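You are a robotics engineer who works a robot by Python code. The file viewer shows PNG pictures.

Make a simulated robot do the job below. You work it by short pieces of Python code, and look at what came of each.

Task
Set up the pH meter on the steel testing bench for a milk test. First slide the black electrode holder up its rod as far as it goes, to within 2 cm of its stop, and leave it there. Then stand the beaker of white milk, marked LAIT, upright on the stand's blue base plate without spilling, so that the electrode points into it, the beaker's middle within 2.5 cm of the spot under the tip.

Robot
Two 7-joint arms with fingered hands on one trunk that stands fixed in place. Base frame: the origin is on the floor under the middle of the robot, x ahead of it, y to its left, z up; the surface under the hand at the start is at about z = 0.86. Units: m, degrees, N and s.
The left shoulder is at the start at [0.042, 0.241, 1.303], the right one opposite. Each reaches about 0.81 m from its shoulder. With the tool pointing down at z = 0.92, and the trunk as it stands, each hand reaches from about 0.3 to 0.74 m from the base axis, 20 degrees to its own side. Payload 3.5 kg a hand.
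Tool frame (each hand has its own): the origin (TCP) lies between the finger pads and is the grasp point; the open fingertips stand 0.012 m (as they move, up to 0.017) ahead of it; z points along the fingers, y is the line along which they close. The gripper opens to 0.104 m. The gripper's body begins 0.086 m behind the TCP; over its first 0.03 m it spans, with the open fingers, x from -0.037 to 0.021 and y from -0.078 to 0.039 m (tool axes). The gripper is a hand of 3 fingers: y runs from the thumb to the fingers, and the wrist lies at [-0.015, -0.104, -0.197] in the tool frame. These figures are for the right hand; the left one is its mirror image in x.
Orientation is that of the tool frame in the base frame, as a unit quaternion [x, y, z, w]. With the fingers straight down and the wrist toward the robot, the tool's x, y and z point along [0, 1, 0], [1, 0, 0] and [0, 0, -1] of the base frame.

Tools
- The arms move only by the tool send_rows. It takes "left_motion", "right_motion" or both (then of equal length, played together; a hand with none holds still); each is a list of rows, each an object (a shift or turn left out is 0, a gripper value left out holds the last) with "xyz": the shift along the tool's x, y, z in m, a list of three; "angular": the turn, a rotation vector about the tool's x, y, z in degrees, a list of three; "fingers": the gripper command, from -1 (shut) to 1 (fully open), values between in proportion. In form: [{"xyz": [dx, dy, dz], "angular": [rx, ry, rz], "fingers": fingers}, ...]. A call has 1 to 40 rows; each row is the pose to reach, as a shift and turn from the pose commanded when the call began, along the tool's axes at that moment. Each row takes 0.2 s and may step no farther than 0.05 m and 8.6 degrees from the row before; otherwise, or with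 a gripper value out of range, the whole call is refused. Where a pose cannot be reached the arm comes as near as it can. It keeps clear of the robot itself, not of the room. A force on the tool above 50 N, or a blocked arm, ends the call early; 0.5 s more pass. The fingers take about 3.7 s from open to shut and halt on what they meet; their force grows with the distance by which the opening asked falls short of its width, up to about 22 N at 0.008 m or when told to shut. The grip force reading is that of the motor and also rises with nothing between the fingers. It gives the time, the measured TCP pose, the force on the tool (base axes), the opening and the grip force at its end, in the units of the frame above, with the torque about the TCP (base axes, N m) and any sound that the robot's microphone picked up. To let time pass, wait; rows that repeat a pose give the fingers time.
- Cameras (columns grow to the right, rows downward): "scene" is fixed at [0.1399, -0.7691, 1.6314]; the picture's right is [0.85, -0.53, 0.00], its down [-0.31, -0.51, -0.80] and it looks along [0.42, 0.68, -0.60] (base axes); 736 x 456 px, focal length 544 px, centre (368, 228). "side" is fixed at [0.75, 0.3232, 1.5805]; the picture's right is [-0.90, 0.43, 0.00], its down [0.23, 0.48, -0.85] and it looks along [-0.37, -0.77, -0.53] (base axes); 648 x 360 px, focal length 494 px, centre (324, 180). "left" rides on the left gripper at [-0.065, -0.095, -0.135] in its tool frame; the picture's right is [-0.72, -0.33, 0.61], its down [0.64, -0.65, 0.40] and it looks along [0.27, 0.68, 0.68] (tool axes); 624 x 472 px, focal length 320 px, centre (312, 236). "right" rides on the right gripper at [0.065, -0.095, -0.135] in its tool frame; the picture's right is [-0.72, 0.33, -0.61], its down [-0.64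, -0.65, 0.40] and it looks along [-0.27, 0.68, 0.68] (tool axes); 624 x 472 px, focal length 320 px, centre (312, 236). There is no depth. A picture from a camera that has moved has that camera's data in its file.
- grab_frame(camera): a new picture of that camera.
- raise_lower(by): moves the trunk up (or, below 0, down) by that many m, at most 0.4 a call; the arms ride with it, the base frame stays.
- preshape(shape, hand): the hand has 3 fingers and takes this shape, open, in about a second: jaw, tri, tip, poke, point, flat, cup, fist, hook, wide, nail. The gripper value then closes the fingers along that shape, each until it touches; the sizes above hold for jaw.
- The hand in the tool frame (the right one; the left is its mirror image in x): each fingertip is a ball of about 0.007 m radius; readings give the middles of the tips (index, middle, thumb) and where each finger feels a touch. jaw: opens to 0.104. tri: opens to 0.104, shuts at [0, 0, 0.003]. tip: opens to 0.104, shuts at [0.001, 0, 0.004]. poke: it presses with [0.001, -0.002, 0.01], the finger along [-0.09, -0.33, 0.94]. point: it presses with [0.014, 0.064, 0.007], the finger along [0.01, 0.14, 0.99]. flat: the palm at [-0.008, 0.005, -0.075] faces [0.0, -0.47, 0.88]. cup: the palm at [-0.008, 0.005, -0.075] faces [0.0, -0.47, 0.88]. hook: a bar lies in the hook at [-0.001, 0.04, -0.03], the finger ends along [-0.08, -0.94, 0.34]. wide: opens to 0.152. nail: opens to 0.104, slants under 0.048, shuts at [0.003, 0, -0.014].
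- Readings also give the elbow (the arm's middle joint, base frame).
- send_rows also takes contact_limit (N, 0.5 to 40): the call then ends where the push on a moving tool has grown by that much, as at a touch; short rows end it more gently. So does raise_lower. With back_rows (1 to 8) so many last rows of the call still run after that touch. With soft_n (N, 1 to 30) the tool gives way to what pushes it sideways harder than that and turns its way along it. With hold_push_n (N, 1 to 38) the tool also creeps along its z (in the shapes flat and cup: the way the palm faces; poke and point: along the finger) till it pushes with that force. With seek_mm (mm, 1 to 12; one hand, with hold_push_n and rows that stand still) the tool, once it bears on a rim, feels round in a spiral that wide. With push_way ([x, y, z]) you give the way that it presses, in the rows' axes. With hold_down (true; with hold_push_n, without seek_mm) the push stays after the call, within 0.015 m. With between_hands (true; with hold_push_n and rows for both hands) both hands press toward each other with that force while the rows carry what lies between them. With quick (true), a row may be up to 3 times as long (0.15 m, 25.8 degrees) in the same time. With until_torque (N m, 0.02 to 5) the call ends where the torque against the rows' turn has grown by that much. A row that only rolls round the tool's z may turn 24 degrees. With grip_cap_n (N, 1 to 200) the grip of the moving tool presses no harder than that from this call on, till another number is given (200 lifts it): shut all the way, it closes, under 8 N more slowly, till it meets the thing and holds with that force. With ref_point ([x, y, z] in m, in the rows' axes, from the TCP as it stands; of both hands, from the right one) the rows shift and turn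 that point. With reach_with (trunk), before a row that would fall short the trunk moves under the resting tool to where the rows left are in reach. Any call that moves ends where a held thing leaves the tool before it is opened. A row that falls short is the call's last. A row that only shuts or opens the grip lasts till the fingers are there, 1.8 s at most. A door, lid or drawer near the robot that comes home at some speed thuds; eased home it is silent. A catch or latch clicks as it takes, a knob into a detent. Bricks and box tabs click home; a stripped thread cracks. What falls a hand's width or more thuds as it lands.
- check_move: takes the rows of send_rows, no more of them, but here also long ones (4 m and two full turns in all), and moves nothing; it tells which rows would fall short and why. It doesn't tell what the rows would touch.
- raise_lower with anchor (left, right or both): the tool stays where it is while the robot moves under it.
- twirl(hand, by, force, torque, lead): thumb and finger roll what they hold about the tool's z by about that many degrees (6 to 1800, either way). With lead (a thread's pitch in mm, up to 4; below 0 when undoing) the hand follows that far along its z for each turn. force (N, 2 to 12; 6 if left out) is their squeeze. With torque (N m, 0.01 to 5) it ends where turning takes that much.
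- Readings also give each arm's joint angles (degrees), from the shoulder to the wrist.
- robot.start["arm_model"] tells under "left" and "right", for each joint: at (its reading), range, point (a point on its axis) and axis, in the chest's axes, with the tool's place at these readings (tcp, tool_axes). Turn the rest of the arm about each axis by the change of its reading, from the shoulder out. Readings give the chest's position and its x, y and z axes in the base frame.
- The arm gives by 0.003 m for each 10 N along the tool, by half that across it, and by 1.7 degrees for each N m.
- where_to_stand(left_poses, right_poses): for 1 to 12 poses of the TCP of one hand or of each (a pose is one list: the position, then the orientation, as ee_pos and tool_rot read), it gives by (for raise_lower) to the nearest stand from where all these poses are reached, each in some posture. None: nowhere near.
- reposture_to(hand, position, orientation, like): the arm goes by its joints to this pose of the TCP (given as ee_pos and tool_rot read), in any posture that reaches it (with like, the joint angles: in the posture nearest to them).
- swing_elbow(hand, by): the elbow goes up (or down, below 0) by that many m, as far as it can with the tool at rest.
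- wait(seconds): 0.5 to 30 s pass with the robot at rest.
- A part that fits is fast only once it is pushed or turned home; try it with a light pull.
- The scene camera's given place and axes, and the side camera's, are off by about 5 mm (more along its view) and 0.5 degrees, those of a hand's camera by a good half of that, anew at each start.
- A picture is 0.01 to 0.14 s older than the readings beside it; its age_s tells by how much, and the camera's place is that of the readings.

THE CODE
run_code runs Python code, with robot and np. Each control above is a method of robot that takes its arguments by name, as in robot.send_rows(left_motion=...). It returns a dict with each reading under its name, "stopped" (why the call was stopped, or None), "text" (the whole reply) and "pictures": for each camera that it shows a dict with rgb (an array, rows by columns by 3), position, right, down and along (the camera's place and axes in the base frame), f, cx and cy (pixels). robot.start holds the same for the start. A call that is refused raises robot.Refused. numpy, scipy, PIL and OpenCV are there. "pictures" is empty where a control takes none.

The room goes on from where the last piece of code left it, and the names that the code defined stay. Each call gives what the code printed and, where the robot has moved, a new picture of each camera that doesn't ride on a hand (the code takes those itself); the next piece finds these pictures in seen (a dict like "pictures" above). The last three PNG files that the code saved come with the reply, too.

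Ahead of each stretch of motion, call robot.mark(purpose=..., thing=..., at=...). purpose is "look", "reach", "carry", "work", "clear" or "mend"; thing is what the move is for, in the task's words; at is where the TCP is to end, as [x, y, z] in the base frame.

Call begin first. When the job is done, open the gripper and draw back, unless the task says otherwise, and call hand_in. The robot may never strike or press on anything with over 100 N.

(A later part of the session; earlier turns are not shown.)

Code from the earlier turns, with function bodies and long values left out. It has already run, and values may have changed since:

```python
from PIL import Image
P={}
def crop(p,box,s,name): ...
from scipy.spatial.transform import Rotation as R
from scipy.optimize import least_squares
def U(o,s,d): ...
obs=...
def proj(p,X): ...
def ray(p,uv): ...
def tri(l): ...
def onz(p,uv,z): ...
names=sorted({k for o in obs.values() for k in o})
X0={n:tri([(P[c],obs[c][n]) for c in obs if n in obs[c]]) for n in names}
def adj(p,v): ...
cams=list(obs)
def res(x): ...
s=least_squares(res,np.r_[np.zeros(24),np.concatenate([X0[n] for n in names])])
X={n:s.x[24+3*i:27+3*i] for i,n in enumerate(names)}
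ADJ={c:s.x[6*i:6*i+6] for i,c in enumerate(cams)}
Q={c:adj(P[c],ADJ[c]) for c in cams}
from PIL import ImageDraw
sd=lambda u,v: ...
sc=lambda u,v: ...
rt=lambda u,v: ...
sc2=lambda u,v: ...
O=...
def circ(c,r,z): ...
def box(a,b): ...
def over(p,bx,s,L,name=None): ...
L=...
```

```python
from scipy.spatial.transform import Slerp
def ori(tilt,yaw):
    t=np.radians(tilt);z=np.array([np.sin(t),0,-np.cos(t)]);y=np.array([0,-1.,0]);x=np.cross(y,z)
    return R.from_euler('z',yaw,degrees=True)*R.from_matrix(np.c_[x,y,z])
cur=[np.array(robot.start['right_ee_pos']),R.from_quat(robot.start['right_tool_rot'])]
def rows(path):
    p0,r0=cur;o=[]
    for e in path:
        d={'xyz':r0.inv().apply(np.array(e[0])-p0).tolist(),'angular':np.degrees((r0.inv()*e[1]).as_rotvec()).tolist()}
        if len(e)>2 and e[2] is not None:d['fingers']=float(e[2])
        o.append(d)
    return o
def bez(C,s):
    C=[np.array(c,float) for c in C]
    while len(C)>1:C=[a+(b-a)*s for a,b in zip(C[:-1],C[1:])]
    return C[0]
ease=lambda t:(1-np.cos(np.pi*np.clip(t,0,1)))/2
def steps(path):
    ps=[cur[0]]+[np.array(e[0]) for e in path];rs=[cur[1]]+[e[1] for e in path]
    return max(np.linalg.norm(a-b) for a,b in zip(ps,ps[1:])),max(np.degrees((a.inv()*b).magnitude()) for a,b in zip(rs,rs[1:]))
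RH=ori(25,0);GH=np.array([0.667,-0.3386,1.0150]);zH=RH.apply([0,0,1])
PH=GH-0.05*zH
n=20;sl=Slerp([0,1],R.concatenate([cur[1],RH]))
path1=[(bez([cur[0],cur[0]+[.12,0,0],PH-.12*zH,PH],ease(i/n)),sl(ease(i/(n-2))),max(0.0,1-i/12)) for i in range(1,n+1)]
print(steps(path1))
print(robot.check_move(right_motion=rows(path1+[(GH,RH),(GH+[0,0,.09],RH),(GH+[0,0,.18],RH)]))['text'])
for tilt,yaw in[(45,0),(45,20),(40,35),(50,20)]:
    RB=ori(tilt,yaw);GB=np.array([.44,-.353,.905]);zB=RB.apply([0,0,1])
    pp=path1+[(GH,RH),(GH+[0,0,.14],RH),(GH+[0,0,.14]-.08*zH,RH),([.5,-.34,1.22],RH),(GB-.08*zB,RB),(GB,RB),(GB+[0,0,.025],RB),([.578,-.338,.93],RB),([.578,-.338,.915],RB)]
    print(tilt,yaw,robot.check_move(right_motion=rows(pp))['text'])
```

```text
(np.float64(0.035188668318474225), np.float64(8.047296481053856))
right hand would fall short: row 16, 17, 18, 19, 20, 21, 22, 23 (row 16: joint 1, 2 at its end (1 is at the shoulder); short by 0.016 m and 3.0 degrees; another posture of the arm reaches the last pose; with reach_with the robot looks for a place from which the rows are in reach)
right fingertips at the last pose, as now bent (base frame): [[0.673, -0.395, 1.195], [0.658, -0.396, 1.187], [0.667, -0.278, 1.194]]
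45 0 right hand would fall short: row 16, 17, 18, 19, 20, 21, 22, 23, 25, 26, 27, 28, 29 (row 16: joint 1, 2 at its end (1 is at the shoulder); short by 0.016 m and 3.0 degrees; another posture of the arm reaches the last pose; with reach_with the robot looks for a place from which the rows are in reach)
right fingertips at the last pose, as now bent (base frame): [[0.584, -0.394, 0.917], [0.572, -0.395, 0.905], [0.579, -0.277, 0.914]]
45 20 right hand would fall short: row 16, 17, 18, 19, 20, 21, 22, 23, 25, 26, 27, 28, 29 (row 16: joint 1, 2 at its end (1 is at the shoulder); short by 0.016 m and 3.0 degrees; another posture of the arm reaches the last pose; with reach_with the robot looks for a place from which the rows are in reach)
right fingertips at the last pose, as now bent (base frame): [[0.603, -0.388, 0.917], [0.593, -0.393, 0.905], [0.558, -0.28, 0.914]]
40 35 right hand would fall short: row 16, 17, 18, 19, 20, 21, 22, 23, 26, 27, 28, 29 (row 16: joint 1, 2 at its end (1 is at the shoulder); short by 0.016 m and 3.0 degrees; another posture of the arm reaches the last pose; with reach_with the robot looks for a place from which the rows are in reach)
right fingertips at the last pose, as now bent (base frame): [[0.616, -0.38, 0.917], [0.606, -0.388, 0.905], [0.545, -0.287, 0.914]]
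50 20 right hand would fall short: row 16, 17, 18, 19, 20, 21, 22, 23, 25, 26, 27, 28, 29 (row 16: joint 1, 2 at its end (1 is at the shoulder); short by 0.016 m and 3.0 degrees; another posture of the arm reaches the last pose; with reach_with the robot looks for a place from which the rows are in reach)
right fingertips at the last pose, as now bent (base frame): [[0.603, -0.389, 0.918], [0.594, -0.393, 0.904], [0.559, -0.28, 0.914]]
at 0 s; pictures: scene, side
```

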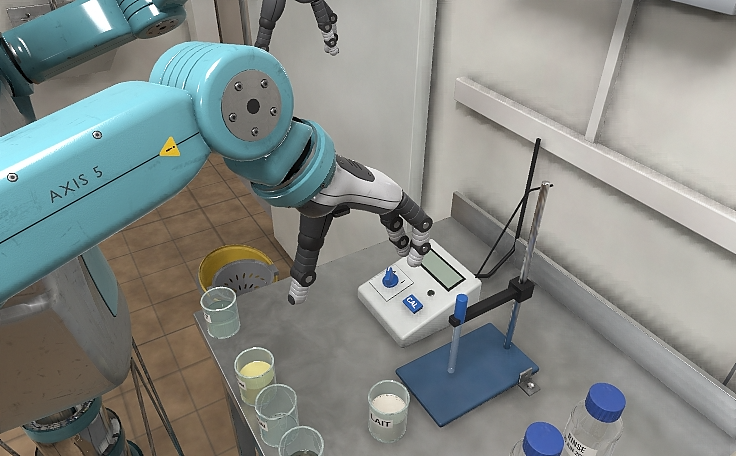

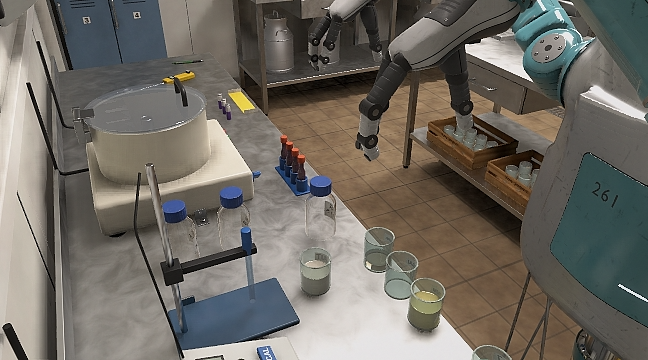

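```python
AM=robot.start['arm_model']
CP=np.array(robot.start['chest position']);CA=np.array(robot.start['chest axes']).T
def rod(a,t):
    a=a/np.linalg.norm(a);K=np.array([[0,-a[2],a[1]],[a[2],0,-a[0]],[-a[1],a[0],0]]);return np.eye(3)+np.sin(t)*K+(1-np.cos(t))*K@K
def fk(q,h='right'):
    m=AM[h];Rm=CA.copy();t=CP.copy();pts=[];axs=[]
    for i in range(7):
        p=np.array(m['point'][i]);a=np.array(m['axis'][i]);pts.append(Rm@p+t);axs.append(Rm@a)
        Ri=rod(a,np.radians(q[i]-m['at'][i]));t=t+Rm@(p-Ri@p);Rm=Rm@Ri
    return Rm@np.array(m['tcp'])+t,Rm@np.array(m['tool_axes']).T,np.array(pts),np.array(axs)
def ik(p,r,q0,h='right',it=80):
    q=np.array(q0,float);lim=np.array(AM[h]['range']);rm=r.as_matrix()
    for _ in range(it):
        t,M,pts,axs=fk(q,h);e=np.r_[p-t,.3*R.from_matrix(rm@M.T).as_rotvec()]
        if np.linalg.norm(e)<1e-4:break
        J=np.r_[np.cross(axs,t-pts).T,.3*axs.T]
        dq=np.degrees(J.T@np.linalg.solve(J@J.T+1e-4*np.eye(6),e));dq*=min(1,20/np.abs(dq).max())
        q=np.clip(q+dq,lim[:,0],lim[:,1])
    return q,np.linalg.norm(e)
q0=np.array(robot.start['right_joint angles']);print(fk(q0)[0],fk(q0)[2].round(3))
np.set_printoptions(suppress=True,linewidth=160)
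rng=np.random.default_rng(0)
def sols(p,r,h='right',N=60):
    lim=np.array(AM[h]['range']);S=[]
    for _ in range(N):
        q,e=ik(np.array(p),r,rng.uniform(lim[:,0],lim[:,1]),h)
        if e<5e-4 and all(np.abs(q-s).max()>20 for s in S):S.append(q)
    for q in sorted(S,key=lambda q:(q[5]>0,q[2])):print('  ',q.round(0),'elbow',fk(q,h)[2][3].round(3),'wrist',fk(q,h)[2][5].round(3))
print('holder');sols(GH,RH)
print('holder top');sols(GH+[0,0,.15],RH)
print('beaker');sols([.44,-.353,.905],ori(45,20))
print('place');sols([.578,-.338,.915],ori(45,20))
```

```text
[ 0.33889064 -0.43640515  1.29097185] [[ 0.043 -0.173  1.303]
 [ 0.043 -0.24   1.303]
 [ 0.012 -0.317  1.338]
 [-0.034 -0.503  1.431]
 [ 0.055 -0.503  1.46 ]
 [ 0.235 -0.452  1.488]
 [ 0.268 -0.452  1.444]]
holder
   [  97.   21. -128.   56.   68.  -69.  146.] elbow [ 0.333 -0.327  1.304] wrist [ 0.57  -0.234  1.187]
   [ 82.  26. -91.  56.  41. -83. 136.] elbow [ 0.32  -0.347  1.244] wrist [ 0.57  -0.234  1.187]
   [ 58.  13. -29.  56. -10. -90. 109.] elbow [ 0.299 -0.295  1.151] wrist [ 0.57  -0.234  1.187]
   [ 55.   3.  -8.  56. -31. -86.  99.] elbow [ 0.296 -0.253  1.136] wrist [ 0.57  -0.234  1.187]
   [ 59. -15.  31.  56. -65. -71.  85.] elbow [ 0.299 -0.175  1.154] wrist [ 0.57  -0.234  1.187]
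   [ 66. -23.  54.  56. -85. -60.  82.] elbow [ 0.305 -0.144  1.185] wrist [ 0.57  -0.234  1.187]
   [  98.  -22.  130.   56. -164.  -33.  106.] elbow [ 0.332 -0.149  1.307] wrist [ 0.57  -0.234  1.187]
   [ 102.   17. -141.   56. -102.   63.  -32.] elbow [ 0.337 -0.311  1.322] wrist [ 0.57  -0.234  1.187]
   [  91.   24. -113.   56. -123.   75.  -37.] elbow [ 0.328 -0.34   1.281] wrist [ 0.57  -0.234  1.187]
   [  82.   26.  -91.   56. -139.   83.  -44.] elbow [ 0.32  -0.347  1.244] wrist [ 0.57  -0.234  1.187]
   [  68.   23.  -59.   56. -164.   89.  -56.] elbow [ 0.309 -0.334  1.192] wrist [ 0.57  -0.234  1.187]
   [ 55.   2.  -6.  56. 147.  85. -82.] elbow [ 0.295 -0.249  1.135] wrist [ 0.57  -0.234  1.187]
   [ 56.  -9.  17.  56. 127.  77. -91.] elbow [ 0.296 -0.202  1.141] wrist [ 0.57  -0.234  1.187]
   [103. -16. 147.  56. -12.  33. -58.] elbow [ 0.337 -0.171  1.329] wrist [ 0.57  -0.234  1.187]
holder top
   [ 116.   23. -130.   61.   79.  -77.  137.] elbow [ 0.316 -0.336  1.394] wrist [ 0.57  -0.234  1.337]
   [  73.   17.  -34.   61.   -2. -106.  103.] elbow [ 0.326 -0.312  1.224] wrist [ 0.57  -0.234  1.337]
   [ 68.  -6.  10.  61. -48. -95.  80.] elbow [ 0.327 -0.213  1.201] wrist [ 0.57  -0.234  1.337]
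   [ 73. -17.  32.  61. -69. -84.  73.] elbow [ 0.325 -0.165  1.221] wrist [ 0.57  -0.234  1.337]
   [ 122.   16. -147.   61.  -87.   68.  -43.] elbow [ 0.314 -0.31   1.42 ] wrist [ 0.57  -0.234  1.337]
   [ 105.   28. -105.   61. -120.   89.  -48.] elbow [ 0.319 -0.357  1.35 ] wrist [ 0.57  -0.234  1.337]
   [  93.   28.  -81.   61. -139.   98.  -55.] elbow [ 0.322 -0.359  1.304] wrist [ 0.57  -0.234  1.337]
   [  80.   23.  -52.   61. -164.  104.  -68.] elbow [ 0.325 -0.338  1.251] wrist [ 0.57  -0.234  1.337]
   [ 70.  10. -21.  61. 164. 104. -85.] elbow [ 0.327 -0.285  1.208] wrist [ 0.57  -0.234  1.337]
   [ 68.  -4.   6.  61. 136.  96. -99.] elbow [ 0.327 -0.222  1.199] wrist [ 0.57  -0.234  1.337]
   [  75.  -20.   40.   61.  105.   80. -109.] elbow [ 0.324 -0.152  1.232] wrist [ 0.57  -0.234  1.337]
   [122. -18. 147.  61.  -3.  42. -75.] elbow [ 0.312 -0.163  1.419] wrist [ 0.57  -0.234  1.337]
beaker
   [  87.   53. -147.  117.   -5.  -78. -159.] elbow [ 0.232 -0.472  1.257] wrist [ 0.263 -0.306  1.034]
   [  72.   62. -125.  117.   -9.  -76. -172.] elbow [ 0.188 -0.495  1.227] wrist [ 0.263 -0.306  1.034]
   [ 40.  66. -86. 117. -13. -73. 172.] elbow [ 0.132 -0.504  1.183] wrist [ 0.263 -0.306  1.034]
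   [ -3.  51. -31. 117. -18. -66. 144.] elbow [ 0.044 -0.467  1.102] wrist [ 0.263 -0.306  1.034]
   [-14.  23.  -2. 117. -18. -55. 108.] elbow [-0.012 -0.355  1.028] wrist [ 0.263 -0.306  1.034]
   [ -9.  -8.  19. 117. -10. -47.  67.] elbow [ 0.002 -0.209  1.004] wrist [ 0.263 -0.306  1.034]
   [ -2. -23.  33. 117.  -2. -45.  42.] elbow [ 0.041 -0.137  1.018] wrist [ 0.263 -0.306  1.034]
   [  6.  58. -44. 117. 163.  68. -27.] elbow [ 0.071 -0.486  1.129] wrist [ 0.263 -0.306  1.034]
place
   [  85.   43. -132.   92.   10.  -61. -172.] elbow [ 0.273 -0.43   1.25 ] wrist [ 0.401 -0.291  1.044]
   [  69.   49. -106.   92.    5.  -63.  172.] elbow [ 0.237 -0.451  1.204] wrist [ 0.401 -0.291  1.044]
   [ 19.  31. -26.  92. -13. -60. 121.] elbow [ 0.138 -0.386  1.055] wrist [ 0.401 -0.291  1.044]
   [ 18. -11.  22.  92. -21. -45.  65.] elbow [ 0.141 -0.192  1.02 ] wrist [ 0.401 -0.291  1.044]
   [ 25. -23.  39.  92. -19. -40.  45.] elbow [ 0.167 -0.139  1.046] wrist [ 0.401 -0.291  1.044]
   [ 93. -19. 147.  92.  18. -39. -81.] elbow [ 0.333 -0.154  1.278] wrist [ 0.401 -0.291  1.044]
   [  91.  -23.  141.   92. -164.   37.  106.] elbow [ 0.326 -0.139  1.266] wrist [ 0.401 -0.291  1.044]
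at 0 s; pictures: none, as the robot has not moved
```

```python
for back in (.10,.14):
  for like in ([82,36,-85,70,41,-83,136],):
    PH=GH-back*zH
    q1,e=ik(PH,RH,like);print(back,PH.round(3),q1.round(1),e)
    for s_ in np.linspace(0,1,11):
        t,M,pts,_=fk(q0+(q1-q0)*s_)
        print('  ',round(s_,1),t.round(3),'idx',(t+M@[0,.066,.01]).round(3),'th',(t+M@[0,-.066,.01]).round(3),'cam',(t+M@[.065,-.095,-.135]).round(3),'wr',pts[5].round(3),'el',pts[3].round(3))
print(fk(robot.start['left_joint angles'],'left')[2].round(3))
```

```text
0.1 [ 0.625 -0.339  1.106] [ 87.9  36.8 -85.5  78.6  42.4 -98.6 136.7] 1.008917578777319e-06
   0.0 [ 0.339 -0.436  1.291] idx [ 0.405 -0.436  1.281] th [ 0.273 -0.436  1.281] cam [ 0.244 -0.371  1.426] wr [ 0.235 -0.452  1.488] el [-0.034 -0.503  1.431]
   0.1 [ 0.358 -0.456  1.263] idx [ 0.423 -0.467  1.25 ] th [ 0.293 -0.442  1.256] cam [ 0.279 -0.396  1.41 ] wr [ 0.255 -0.481  1.46 ] el [-0.014 -0.523  1.394]
   0.2 [ 0.382 -0.466  1.229] idx [ 0.442 -0.487  1.212] th [ 0.32  -0.44   1.228] cam [ 0.32  -0.413  1.387] wr [ 0.282 -0.499  1.427] el [ 0.013 -0.536  1.359]
   0.3 [ 0.409 -0.467  1.193] idx [ 0.464 -0.496  1.169] th [ 0.353 -0.431  1.199] cam [ 0.366 -0.422  1.359] wr [ 0.315 -0.504  1.393] el [ 0.046 -0.542  1.328]
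   0.4 [ 0.438 -0.46   1.158] idx [ 0.486 -0.495  1.128] th [ 0.39  -0.415  1.169] cam [ 0.414 -0.42   1.329] wr [ 0.352 -0.495  1.361] el [ 0.083 -0.54   1.302]
   0.5 [ 0.469 -0.445  1.125] idx [ 0.509 -0.487  1.092] th [ 0.43  -0.394  1.141] cam [ 0.462 -0.408  1.299] wr [ 0.391 -0.473  1.333] el [ 0.122 -0.532  1.282]
   0.6 [ 0.5   -0.426  1.099] idx [ 0.532 -0.474  1.065] th [ 0.47  -0.369  1.116] cam [ 0.506 -0.386  1.272] wr [ 0.429 -0.439  1.311] el [ 0.163 -0.516  1.268]
   0.7 [ 0.531 -0.405  1.082] idx [ 0.555 -0.458  1.05 ] th [ 0.51  -0.343  1.095] cam [ 0.547 -0.357  1.252] wr [ 0.463 -0.396  1.294] el [ 0.203 -0.494  1.262]
   0.8 [ 0.563 -0.383  1.075] idx [ 0.579 -0.442  1.049] th [ 0.55  -0.318  1.083] cam [ 0.581 -0.323  1.241] wr [ 0.491 -0.346  1.284] el [ 0.24  -0.467  1.262]
   0.9 [ 0.594 -0.361  1.082] idx [ 0.604 -0.425  1.064] th [ 0.59  -0.295  1.082] cam [ 0.608 -0.285  1.242] wr [ 0.513 -0.291  1.279] el [ 0.273 -0.434  1.268]
   1.0 [ 0.625 -0.339  1.106] idx [ 0.629 -0.405  1.097] th [ 0.629 -0.273  1.097] cam [ 0.627 -0.244  1.255] wr [ 0.528 -0.234  1.278] el [ 0.301 -0.398  1.28 ]
0.14 [ 0.608 -0.339  1.142] [  91.2   39.5  -84.1   84.6   44.5 -103.8  136.3] 2.892047779094111e-06
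   0.0 [ 0.339 -0.436  1.291] idx [ 0.405 -0.436  1.281] th [ 0.273 -0.436  1.281] cam [ 0.244 -0.371  1.426] wr [ 0.235 -0.452  1.488] el [-0.034 -0.503  1.431]
   0.1 [ 0.355 -0.454  1.264] idx [ 0.419 -0.464  1.251] th [ 0.29  -0.44   1.257] cam [ 0.276 -0.393  1.411] wr [ 0.253 -0.478  1.461] el [-0.015 -0.523  1.395]
   0.2 [ 0.375 -0.462  1.232] idx [ 0.437 -0.482  1.215] th [ 0.314 -0.436  1.231] cam [ 0.315 -0.408  1.39 ] wr [ 0.278 -0.494  1.431] el [ 0.01  -0.536  1.361]
   0.3 [ 0.4   -0.462  1.2  ] idx [ 0.456 -0.49   1.176] th [ 0.344 -0.426  1.205] cam [ 0.358 -0.415  1.366] wr [ 0.309 -0.497  1.401] el [ 0.042 -0.542  1.331]
   0.4 [ 0.428 -0.453  1.169] idx [ 0.477 -0.489  1.14 ] th [ 0.379 -0.41   1.18 ] cam [ 0.404 -0.412  1.34 ] wr [ 0.344 -0.488  1.373] el [ 0.078 -0.541  1.306]
   0.5 [ 0.458 -0.439  1.142] idx [ 0.499 -0.48   1.109] th [ 0.417 -0.389  1.157] cam [ 0.449 -0.4    1.314] wr [ 0.381 -0.466  1.35 ] el [ 0.116 -0.534  1.287]
   0.6 [ 0.488 -0.421  1.121] idx [ 0.521 -0.468  1.087] th [ 0.456 -0.365  1.136] cam [ 0.493 -0.379  1.293] wr [ 0.417 -0.433  1.332] el [ 0.156 -0.52   1.276]
   0.7 [ 0.519 -0.401  1.108] idx [ 0.544 -0.454  1.077] th [ 0.495 -0.34   1.121] cam [ 0.532 -0.351  1.278] wr [ 0.449 -0.392  1.32 ] el [ 0.196 -0.5    1.271]
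   0.8 [ 0.549 -0.38   1.106] idx [ 0.567 -0.439  1.08 ] th [ 0.535 -0.315  1.113] cam [ 0.566 -0.319  1.271] wr [ 0.477 -0.343  1.314] el [ 0.233 -0.474  1.273]
   0.9 [ 0.579 -0.36   1.116] idx [ 0.59  -0.423  1.098] th [ 0.574 -0.293  1.116] cam [ 0.592 -0.283  1.276] wr [ 0.497 -0.29   1.312] el [ 0.266 -0.444  1.281]
   1.0 [ 0.608 -0.339  1.142] idx [ 0.612 -0.405  1.133] th [ 0.612 -0.273  1.133] cam [ 0.61  -0.244  1.292] wr [ 0.511 -0.234  1.314] el [ 0.294 -0.41   1.295]
[[ 0.043  0.174  1.303]
 [ 0.043  0.241  1.303]
 [ 0.13   0.236  1.326]
 [ 0.329  0.199  1.394]
 [ 0.36   0.129  1.448]
 [ 0.367 -0.028  1.553]
 [ 0.4   -0.028  1.509]]
at 0 s; pictures: none, as the robot has not moved
```

```python
PH=GH-.14*zH
q1,e=ik(PH,RH,[96,39,-92,85,50,-101,138]);print(q1.round(1))
robot.mark(purpose='reach',thing='black electrode holder',at=GH.tolist())
r=robot.reposture_to(hand='right',position=PH.tolist(),orientation=RH.as_quat().tolist(),like=q1.tolist())
print(r['text'])
def sync(r):
    cur[0]=np.array(r['right_ee_pos']);cur[1]=R.from_quat(r['right_tool_rot'])
sync(r)
pr=robot.grab_frame(camera='right')['pictures']['right']
LH=box((.696,-.3528,1.001),(.724,-.3248,1.029))+box((.565,-.3455,1.009),(.696,-.3315,1.0205))
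over(pr,(0,0,624,472),2,LH,'a.png')
print(robot.check_move(right_motion=rows([(GH,RH),(GH+[0,0,.09],RH),(GH+[0,0,.15],RH),(GH+[0,0,.19],RH)]))['text'])
```

```text
[  96.1   39.6  -91.8   84.6   49.4 -100.7  139.2]
clock: 3.1
left_ee_pos: [0.4697, -0.043, 1.3574]
left_tool_rot: [0.707, 0.708, 0.0, 0.0]
left_force: [0.0, 0.4, 0.4]
left_moment: [-0.03, 0.03, 0.02]
left_gripper_width: 0.1036
left_grip_force: 0.1
left_shape: jaw
left_fingertips: [[-0.0061, 0.0578, 0.0032], [0.0111, 0.0596, 0.004], [-0.0002, -0.0589, 0.0019]]
left_joint angles: [108.4, -3.4, -56.9, 76.9, 57.5, -115.2, 66.3]
left_elbow: [0.3249, 0.1969, 1.3945]
right_ee_pos: [0.6074, -0.3396, 1.1424]
right_tool_rot: [0.976, -0.001, 0.218, 0.001]
right_force: [-0.1, -0.3, -0.7]
right_moment: [0.0, -0.01, -0.01]
right_gripper_width: 0.1038
right_grip_force: 0.0
right_shape: jaw
right_fingertips: [[0.0059, 0.0588, 0.0027], [-0.0107, 0.0586, 0.0047], [0.0, -0.0584, 0.0029]]
right_joint angles: [93.4, 39.4, -87.3, 84.4, 46.5, -102.8, 137.6]
right_elbow: [0.2958, -0.4091, 1.3034]
trunk travel left (down, up): [-0.398, 0.356]
chest position: [0.0225, 0.0001, 1.303]
chest axes: [[0.998, 0.0001, -0.0629], [-0.0001, 1.0, 0.0001], [0.0629, -0.0001, 0.998]]
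every row is in reach
right fingertips at the last pose, as now bent (base frame): [[0.674, -0.396, 1.204], [0.659, -0.397, 1.196], [0.668, -0.279, 1.203]]
at 3 s; pictures: scene, side, a.png
```

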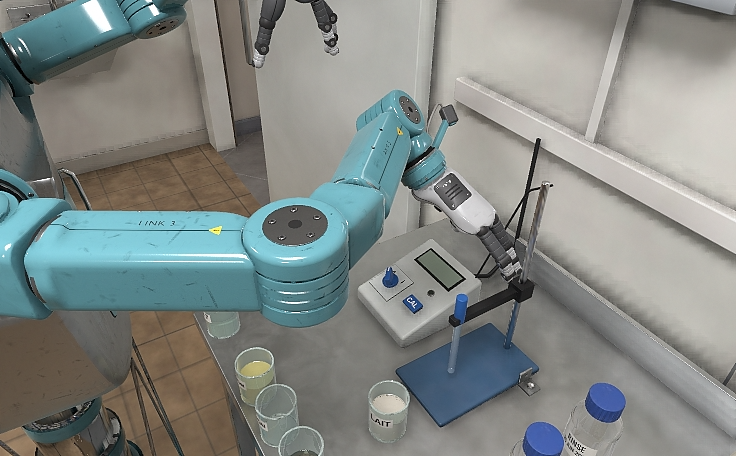

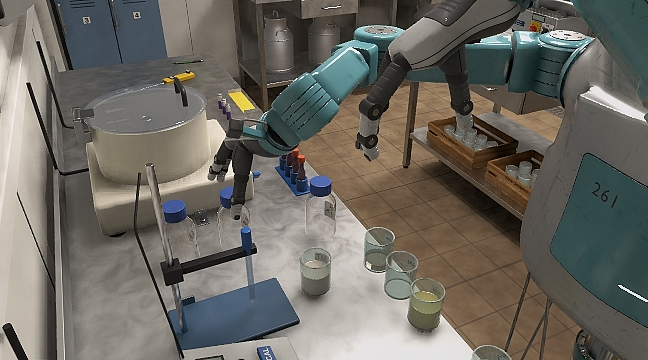

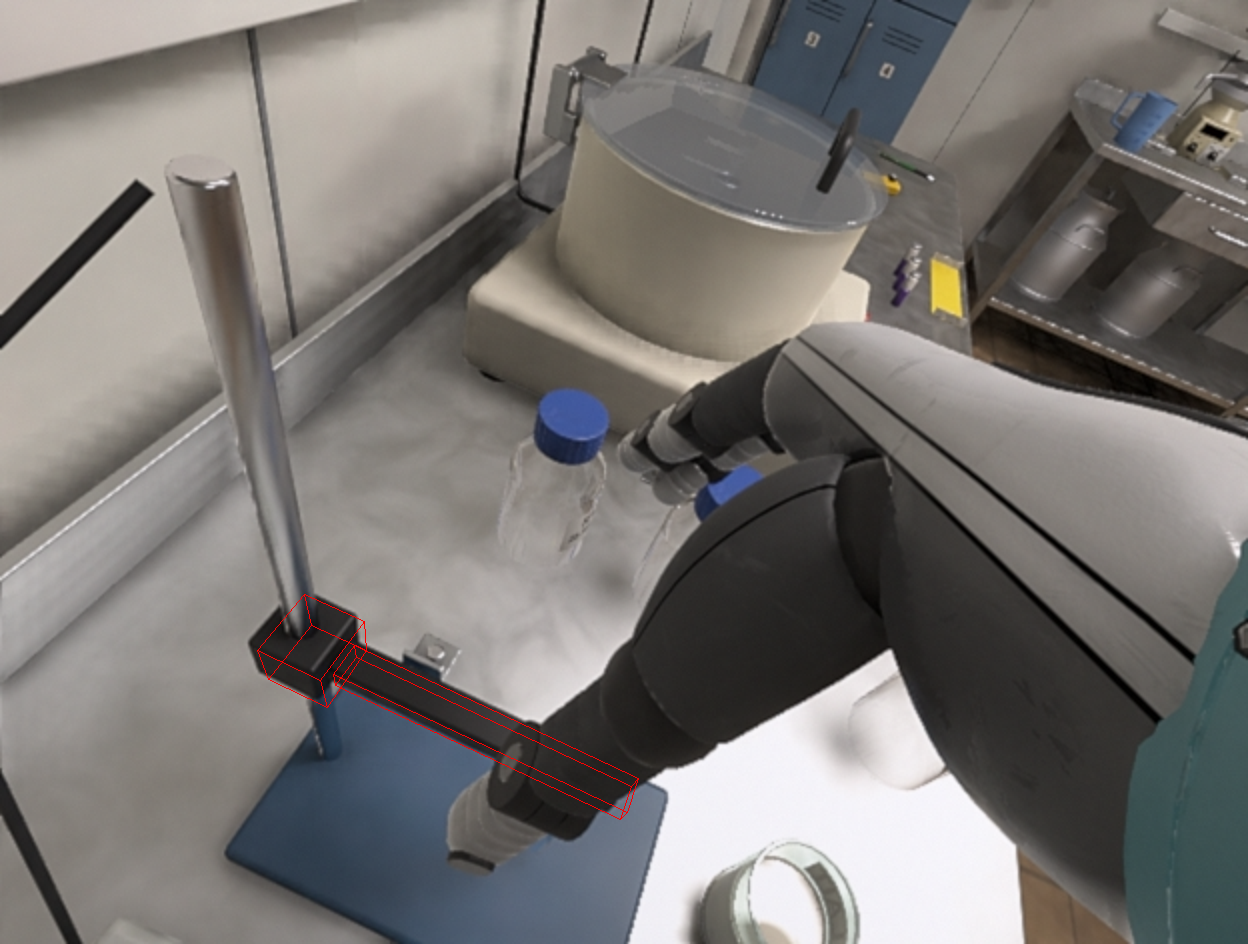

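```python
cur[0]=PH.copy();cur[1]=RH
n=10
path=[(PH+(GH-PH)*ease(i/n),RH,1-1.15*i/n) for i in range(1,n+1)]+[(GH,RH,-1)]
r=robot.send_rows(right_motion=rows(path))
def show(r):
    print('stopped',r['stopped']);print('\n'.join(l for l in r['text'].split('\n') if not l.startswith(('left_','chest','trunk'))))
show(r);cur[0]=GH.copy()
pr=robot.grab_frame(camera='right')['pictures']['right']
over(pr,(0,0,624,472),2,[],'a.png')
crop(robot.grab_frame(camera='side')['pictures']['side'],(120,140,330,340),5,'b.png')
crop(robot.grab_frame(camera='scene')['pictures']['scene'],(400,190,600,390),5,'c.png')
```

```text
stopped None
clock: 7.5
right_ee_pos: [0.6679, -0.3385, 1.0142]
right_tool_rot: [0.976, -0.001, 0.217, 0.001]
right_force: [-0.6, -1.0, 0.1]
right_moment: [0.0, 0.0, -0.04]
right_gripper_width: 0.0096
right_grip_force: 22.2
right_shape: jaw
right_fingertips: [[0.0056, 0.0128, 0.004], [-0.01, 0.0127, 0.0033], [0.0004, -0.0119, 0.0032]]
right_touch: [[0.006, 0.0087, 0.0047], [-0.0099, 0.0093, 0.0021], [-0.0009, -0.0067, 0.0028]]
right_joint angles: [81.5, 25.8, -90.7, 55.2, 40.2, -82.6, 136.1]
right_elbow: [0.3174, -0.3447, 1.2426]
right joints allow a turn about the tool's z of: [20.0, -160.0]
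at 8 s; pictures: scene, side, a.png, b.png, c.png
```

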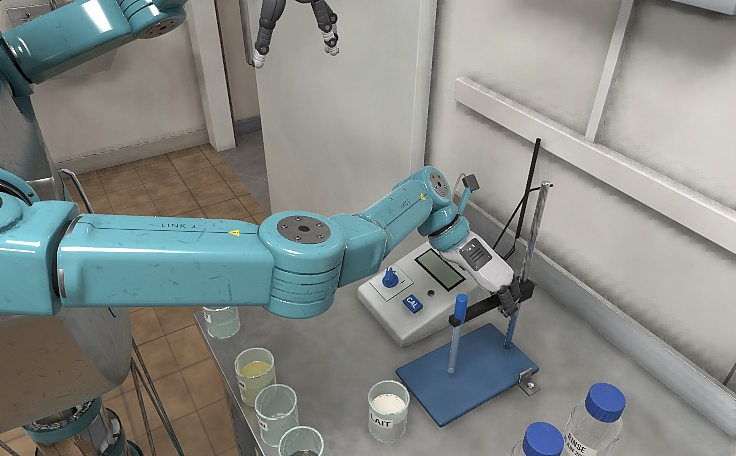

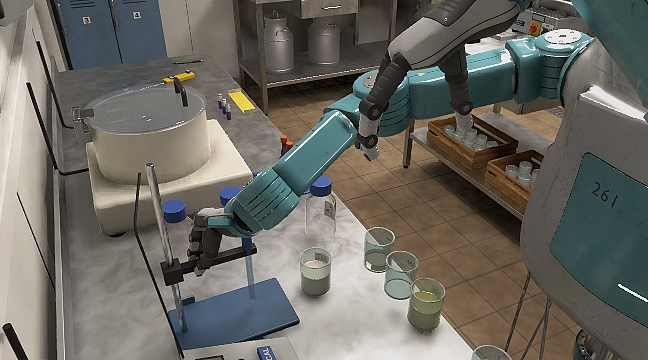

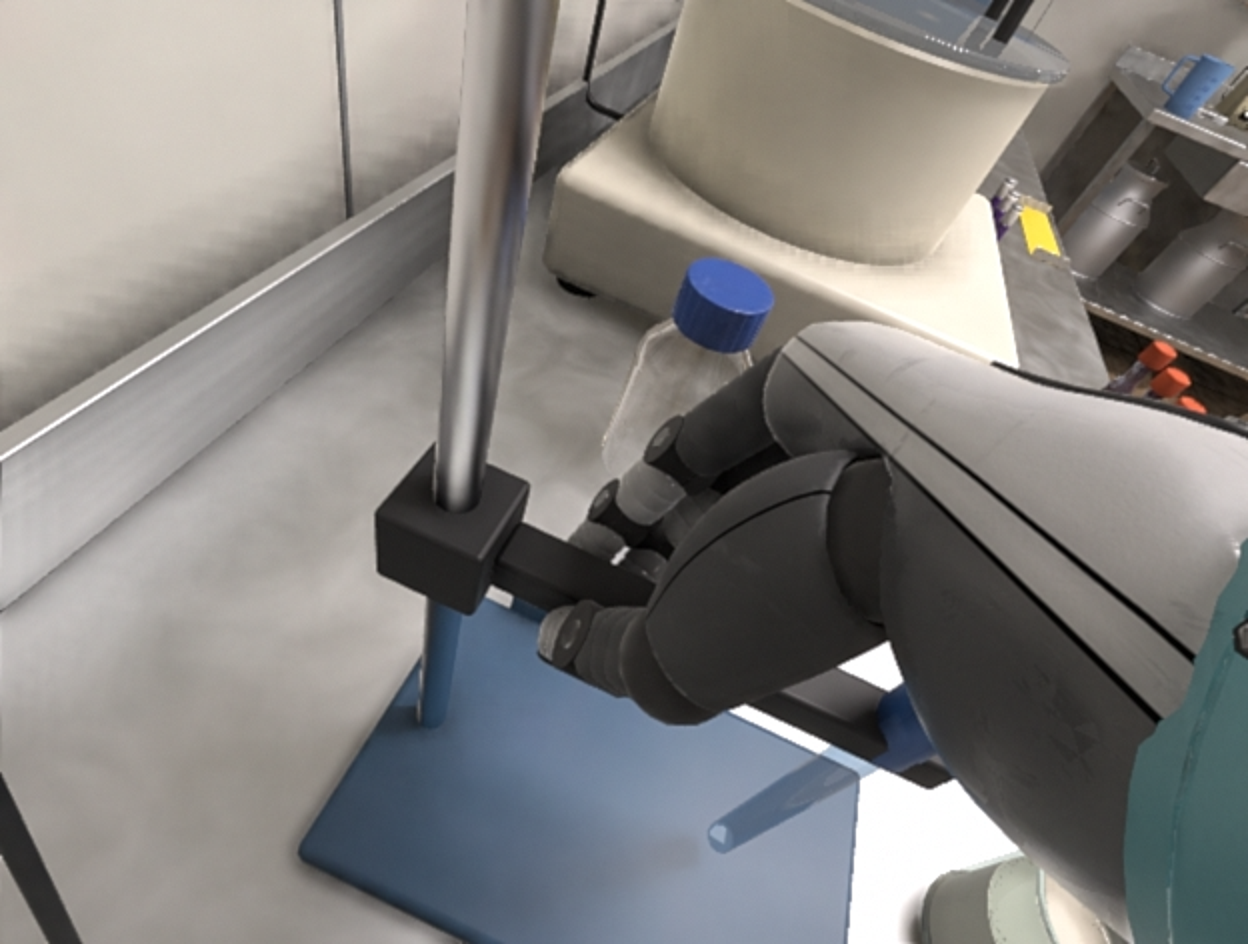

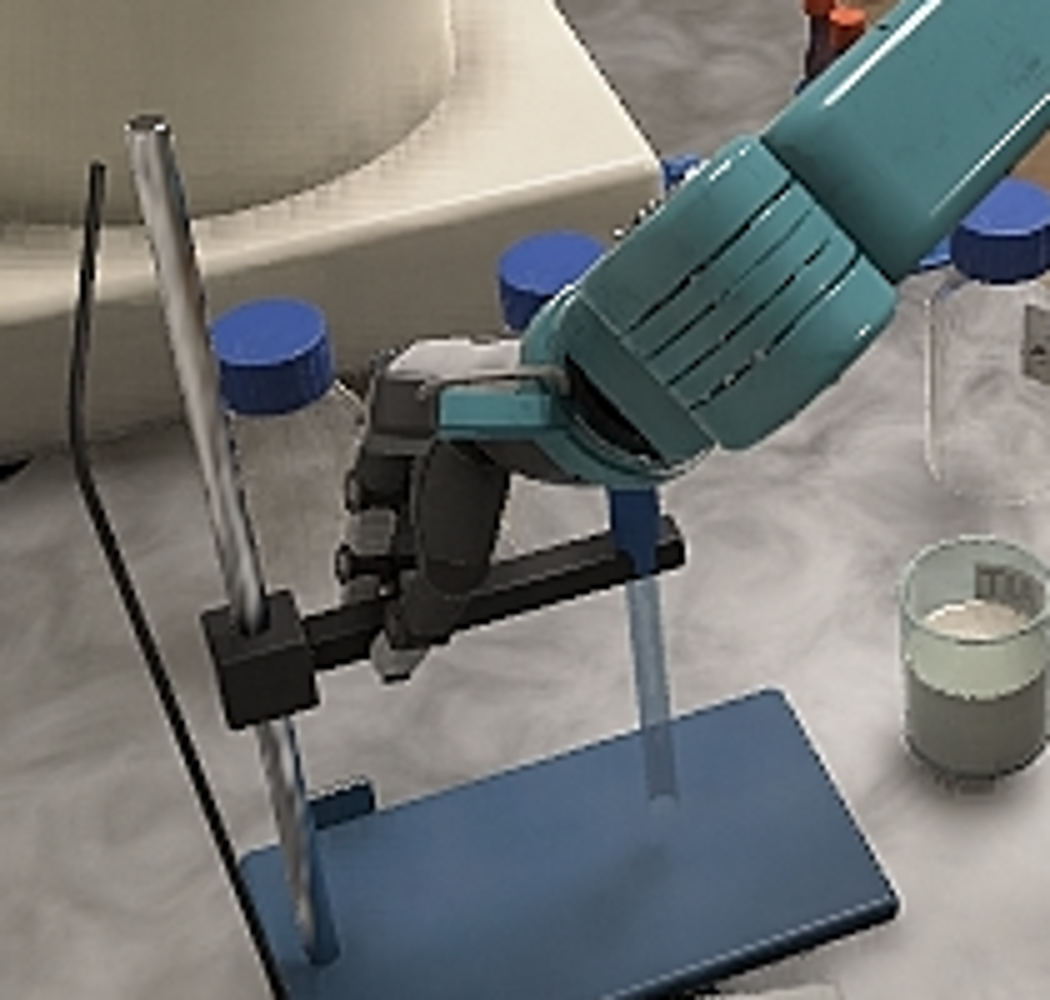

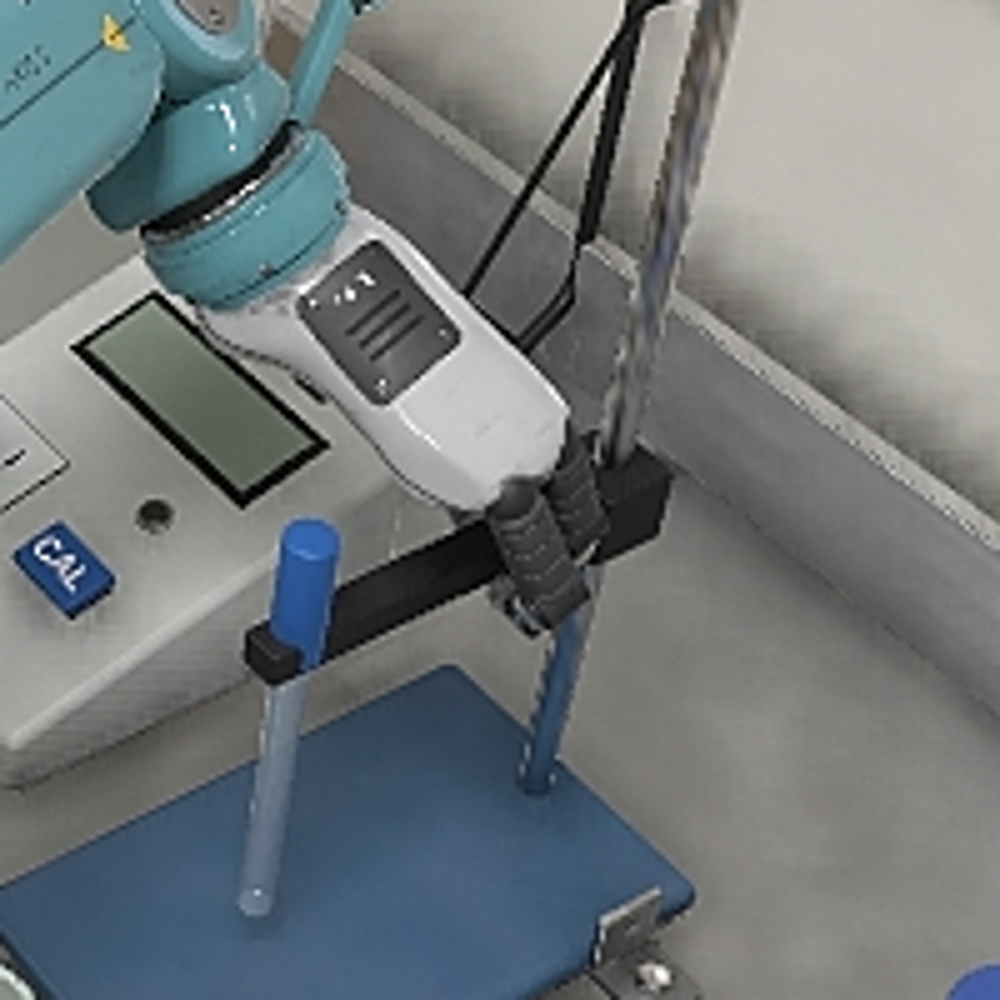

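```python
robot.mark(purpose='work',thing='black electrode holder',at=(GH+[0,0,.16]).tolist())
path=[(GH+[0,0,.005*i],RH) for i in range(1,11)]
r=robot.send_rows(right_motion=rows(path),contact_limit=20)
show(r)
pr=robot.grab_frame(camera='right')['pictures']['right']
over(pr,(0,0,624,472),2,[],'a.png')
```

```text
stopped None
clock: 10.0
right_ee_pos: [0.6661, -0.3391, 1.0646]
right_tool_rot: [0.976, -0.001, 0.217, 0.001]
right_force: [2.4, -1.8, -2.7]
right_moment: [0.02, -0.01, -0.01]
right_gripper_width: 0.0097
right_grip_force: 21.9
right_shape: jaw
right_fingertips: [[0.0056, 0.0128, 0.004], [-0.01, 0.0127, 0.0033], [0.0015, -0.0121, 0.0033]]
right_touch: [[0.0064, 0.0089, 0.0038], [-0.0097, 0.0094, 0.0026], [0.0016, -0.0072, 0.0033]]
right_joint angles: [85.7, 28.0, -88.2, 59.9, 41.2, -88.2, 133.4]
right_elbow: [0.3198, -0.3597, 1.2651]
right joints allow a turn about the tool's z of: [30.0, -170.0]
at 10 s; pictures: scene, side, a.png
```

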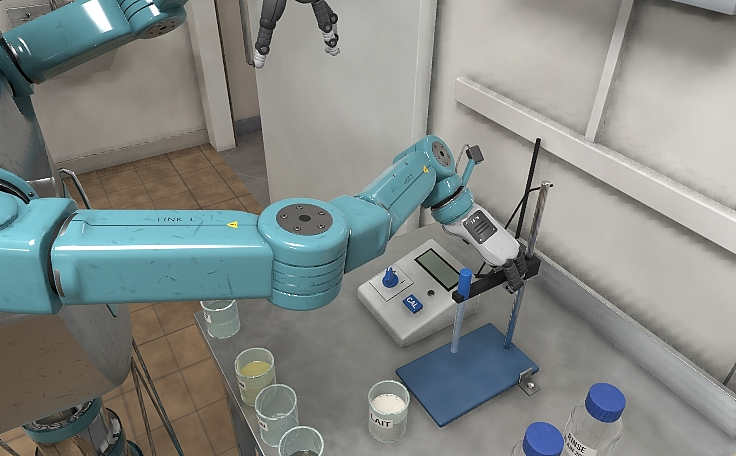

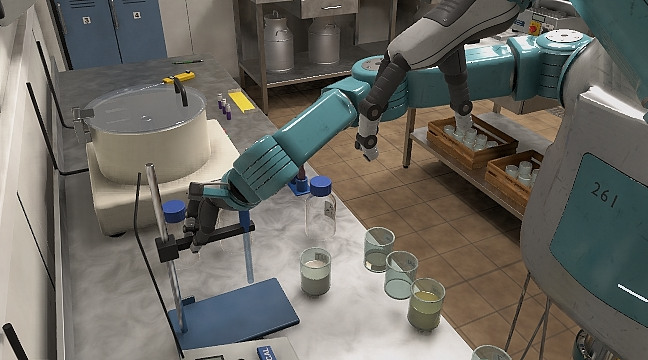

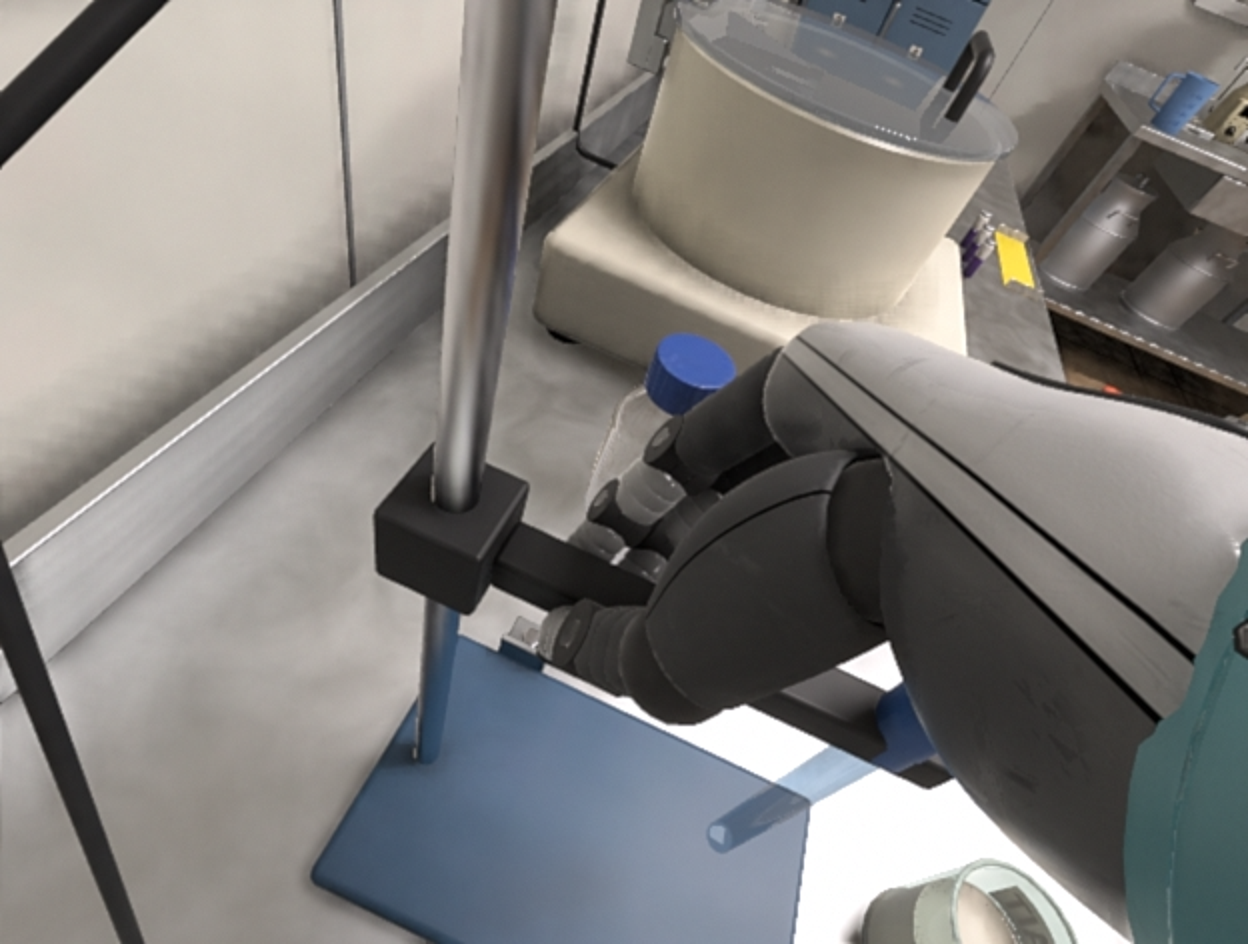

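```python
cur[0]=GH+[0,0,.05]
path=[(cur[0]+[.0005*min(1,i/5),-.0003*min(1,i/5),.004*i],RH) for i in range(1,36)]
r=robot.send_rows(right_motion=rows(path),contact_limit=6)
show(r)
pr=robot.grab_frame(camera='right')['pictures']['right']
over(pr,(0,0,624,472),2,[],'a.png')
```

```text
stopped stopped in row 20 (right hand): the force on the tool changed by as much as was asked; the commanded pose now lies on the row's line, as far along as the tool got
clock: 14.6
right_ee_pos: [0.6665, -0.3384, 1.1344]
right_tool_rot: [0.976, -0.001, 0.217, 0.0]
right_force: [-1.2, -1.4, -4.8]
right_moment: [0.02, -0.03, -0.04]
right_gripper_width: 0.0092
right_grip_force: 22.1
right_shape: jaw
right_fingertips: [[0.0062, 0.0121, 0.0034], [-0.01, 0.0127, 0.0033], [-0.0008, -0.0117, 0.0033]]
right_touch: [[0.0063, 0.008, 0.0034], [-0.0104, 0.0078, 0.0018], [-0.0006, -0.0079, 0.0028]]
right_joint angles: [92.4, 28.7, -86.6, 61.5, 44.0, -93.9, 129.0]
right_elbow: [0.3188, -0.3624, 1.2987]
right joints allow a turn about the tool's z of: [30.0, -100.0]
stopped in row 20 (right hand): the force on the tool changed by as much as was asked; the commanded pose now lies on the row's line, as far along as the tool got
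at 15 s; pictures: scene, side, a.png
```

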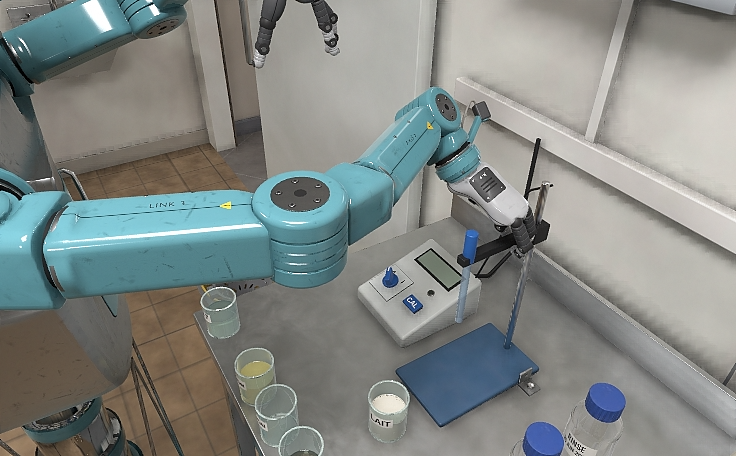

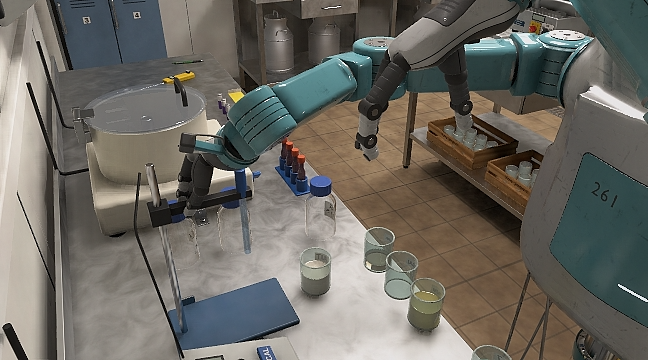

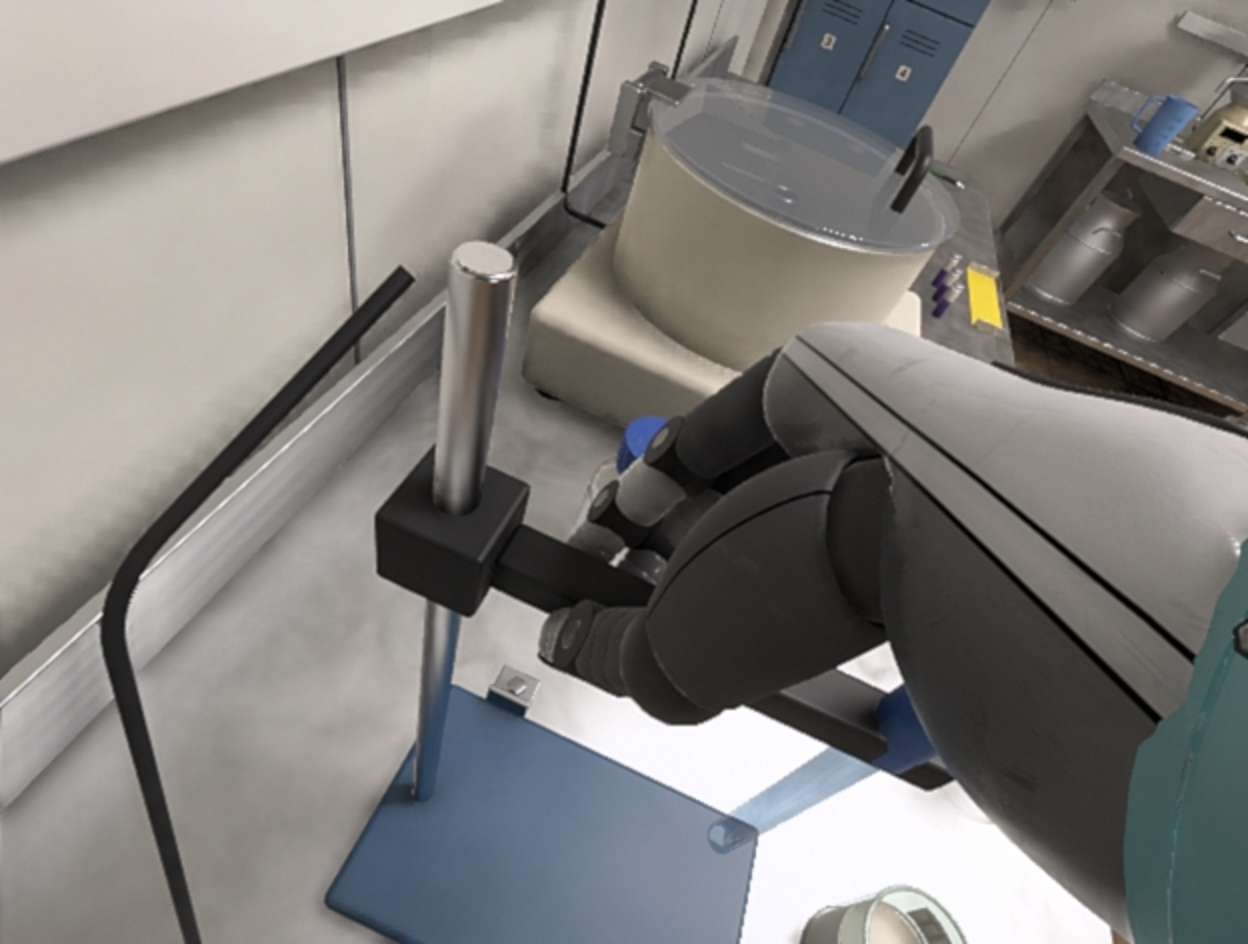

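```python
cur[0]=np.array([GH[0]+.0005,GH[1]-.0003,1.1344])
robot.mark(purpose='work',thing='black electrode holder',at=[.667,-.3386,1.136])
path=[(cur[0]+[0,0,.001*i],RH) for i in range(1,6)]
r=robot.send_rows(right_motion=rows(path),contact_limit=14)
show(r)
pr=robot.grab_frame(camera='right')['pictures']['right']
over(pr,(0,0,624,472),2,[],'a.png')
```

```text
stopped None
clock: 16.0
right_ee_pos: [0.6662, -0.3396, 1.1342]
right_tool_rot: [0.977, -0.001, 0.213, 0.0]
right_force: [-3.1, -1.5, -12.1]
right_moment: [0.05, 0.01, -0.11]
right_gripper_width: 0.0081
right_grip_force: 22.2
right_shape: jaw
right_fingertips: [[0.0081, 0.0118, 0.0038], [-0.0113, 0.0121, 0.0037], [0.001, -0.0129, 0.0035]]
right_touch: [[0.0087, 0.0082, 0.004], [-0.0095, 0.008, 0.0028], [0.0012, -0.0088, 0.0036]]
right_joint angles: [92.5, 28.6, -86.5, 61.2, 44.3, -94.2, 128.6]
right_elbow: [0.3201, -0.3598, 1.2982]
right joints allow a turn about the tool's z of: [30.0, -100.0]
at 16 s; pictures: scene, side, a.png
```

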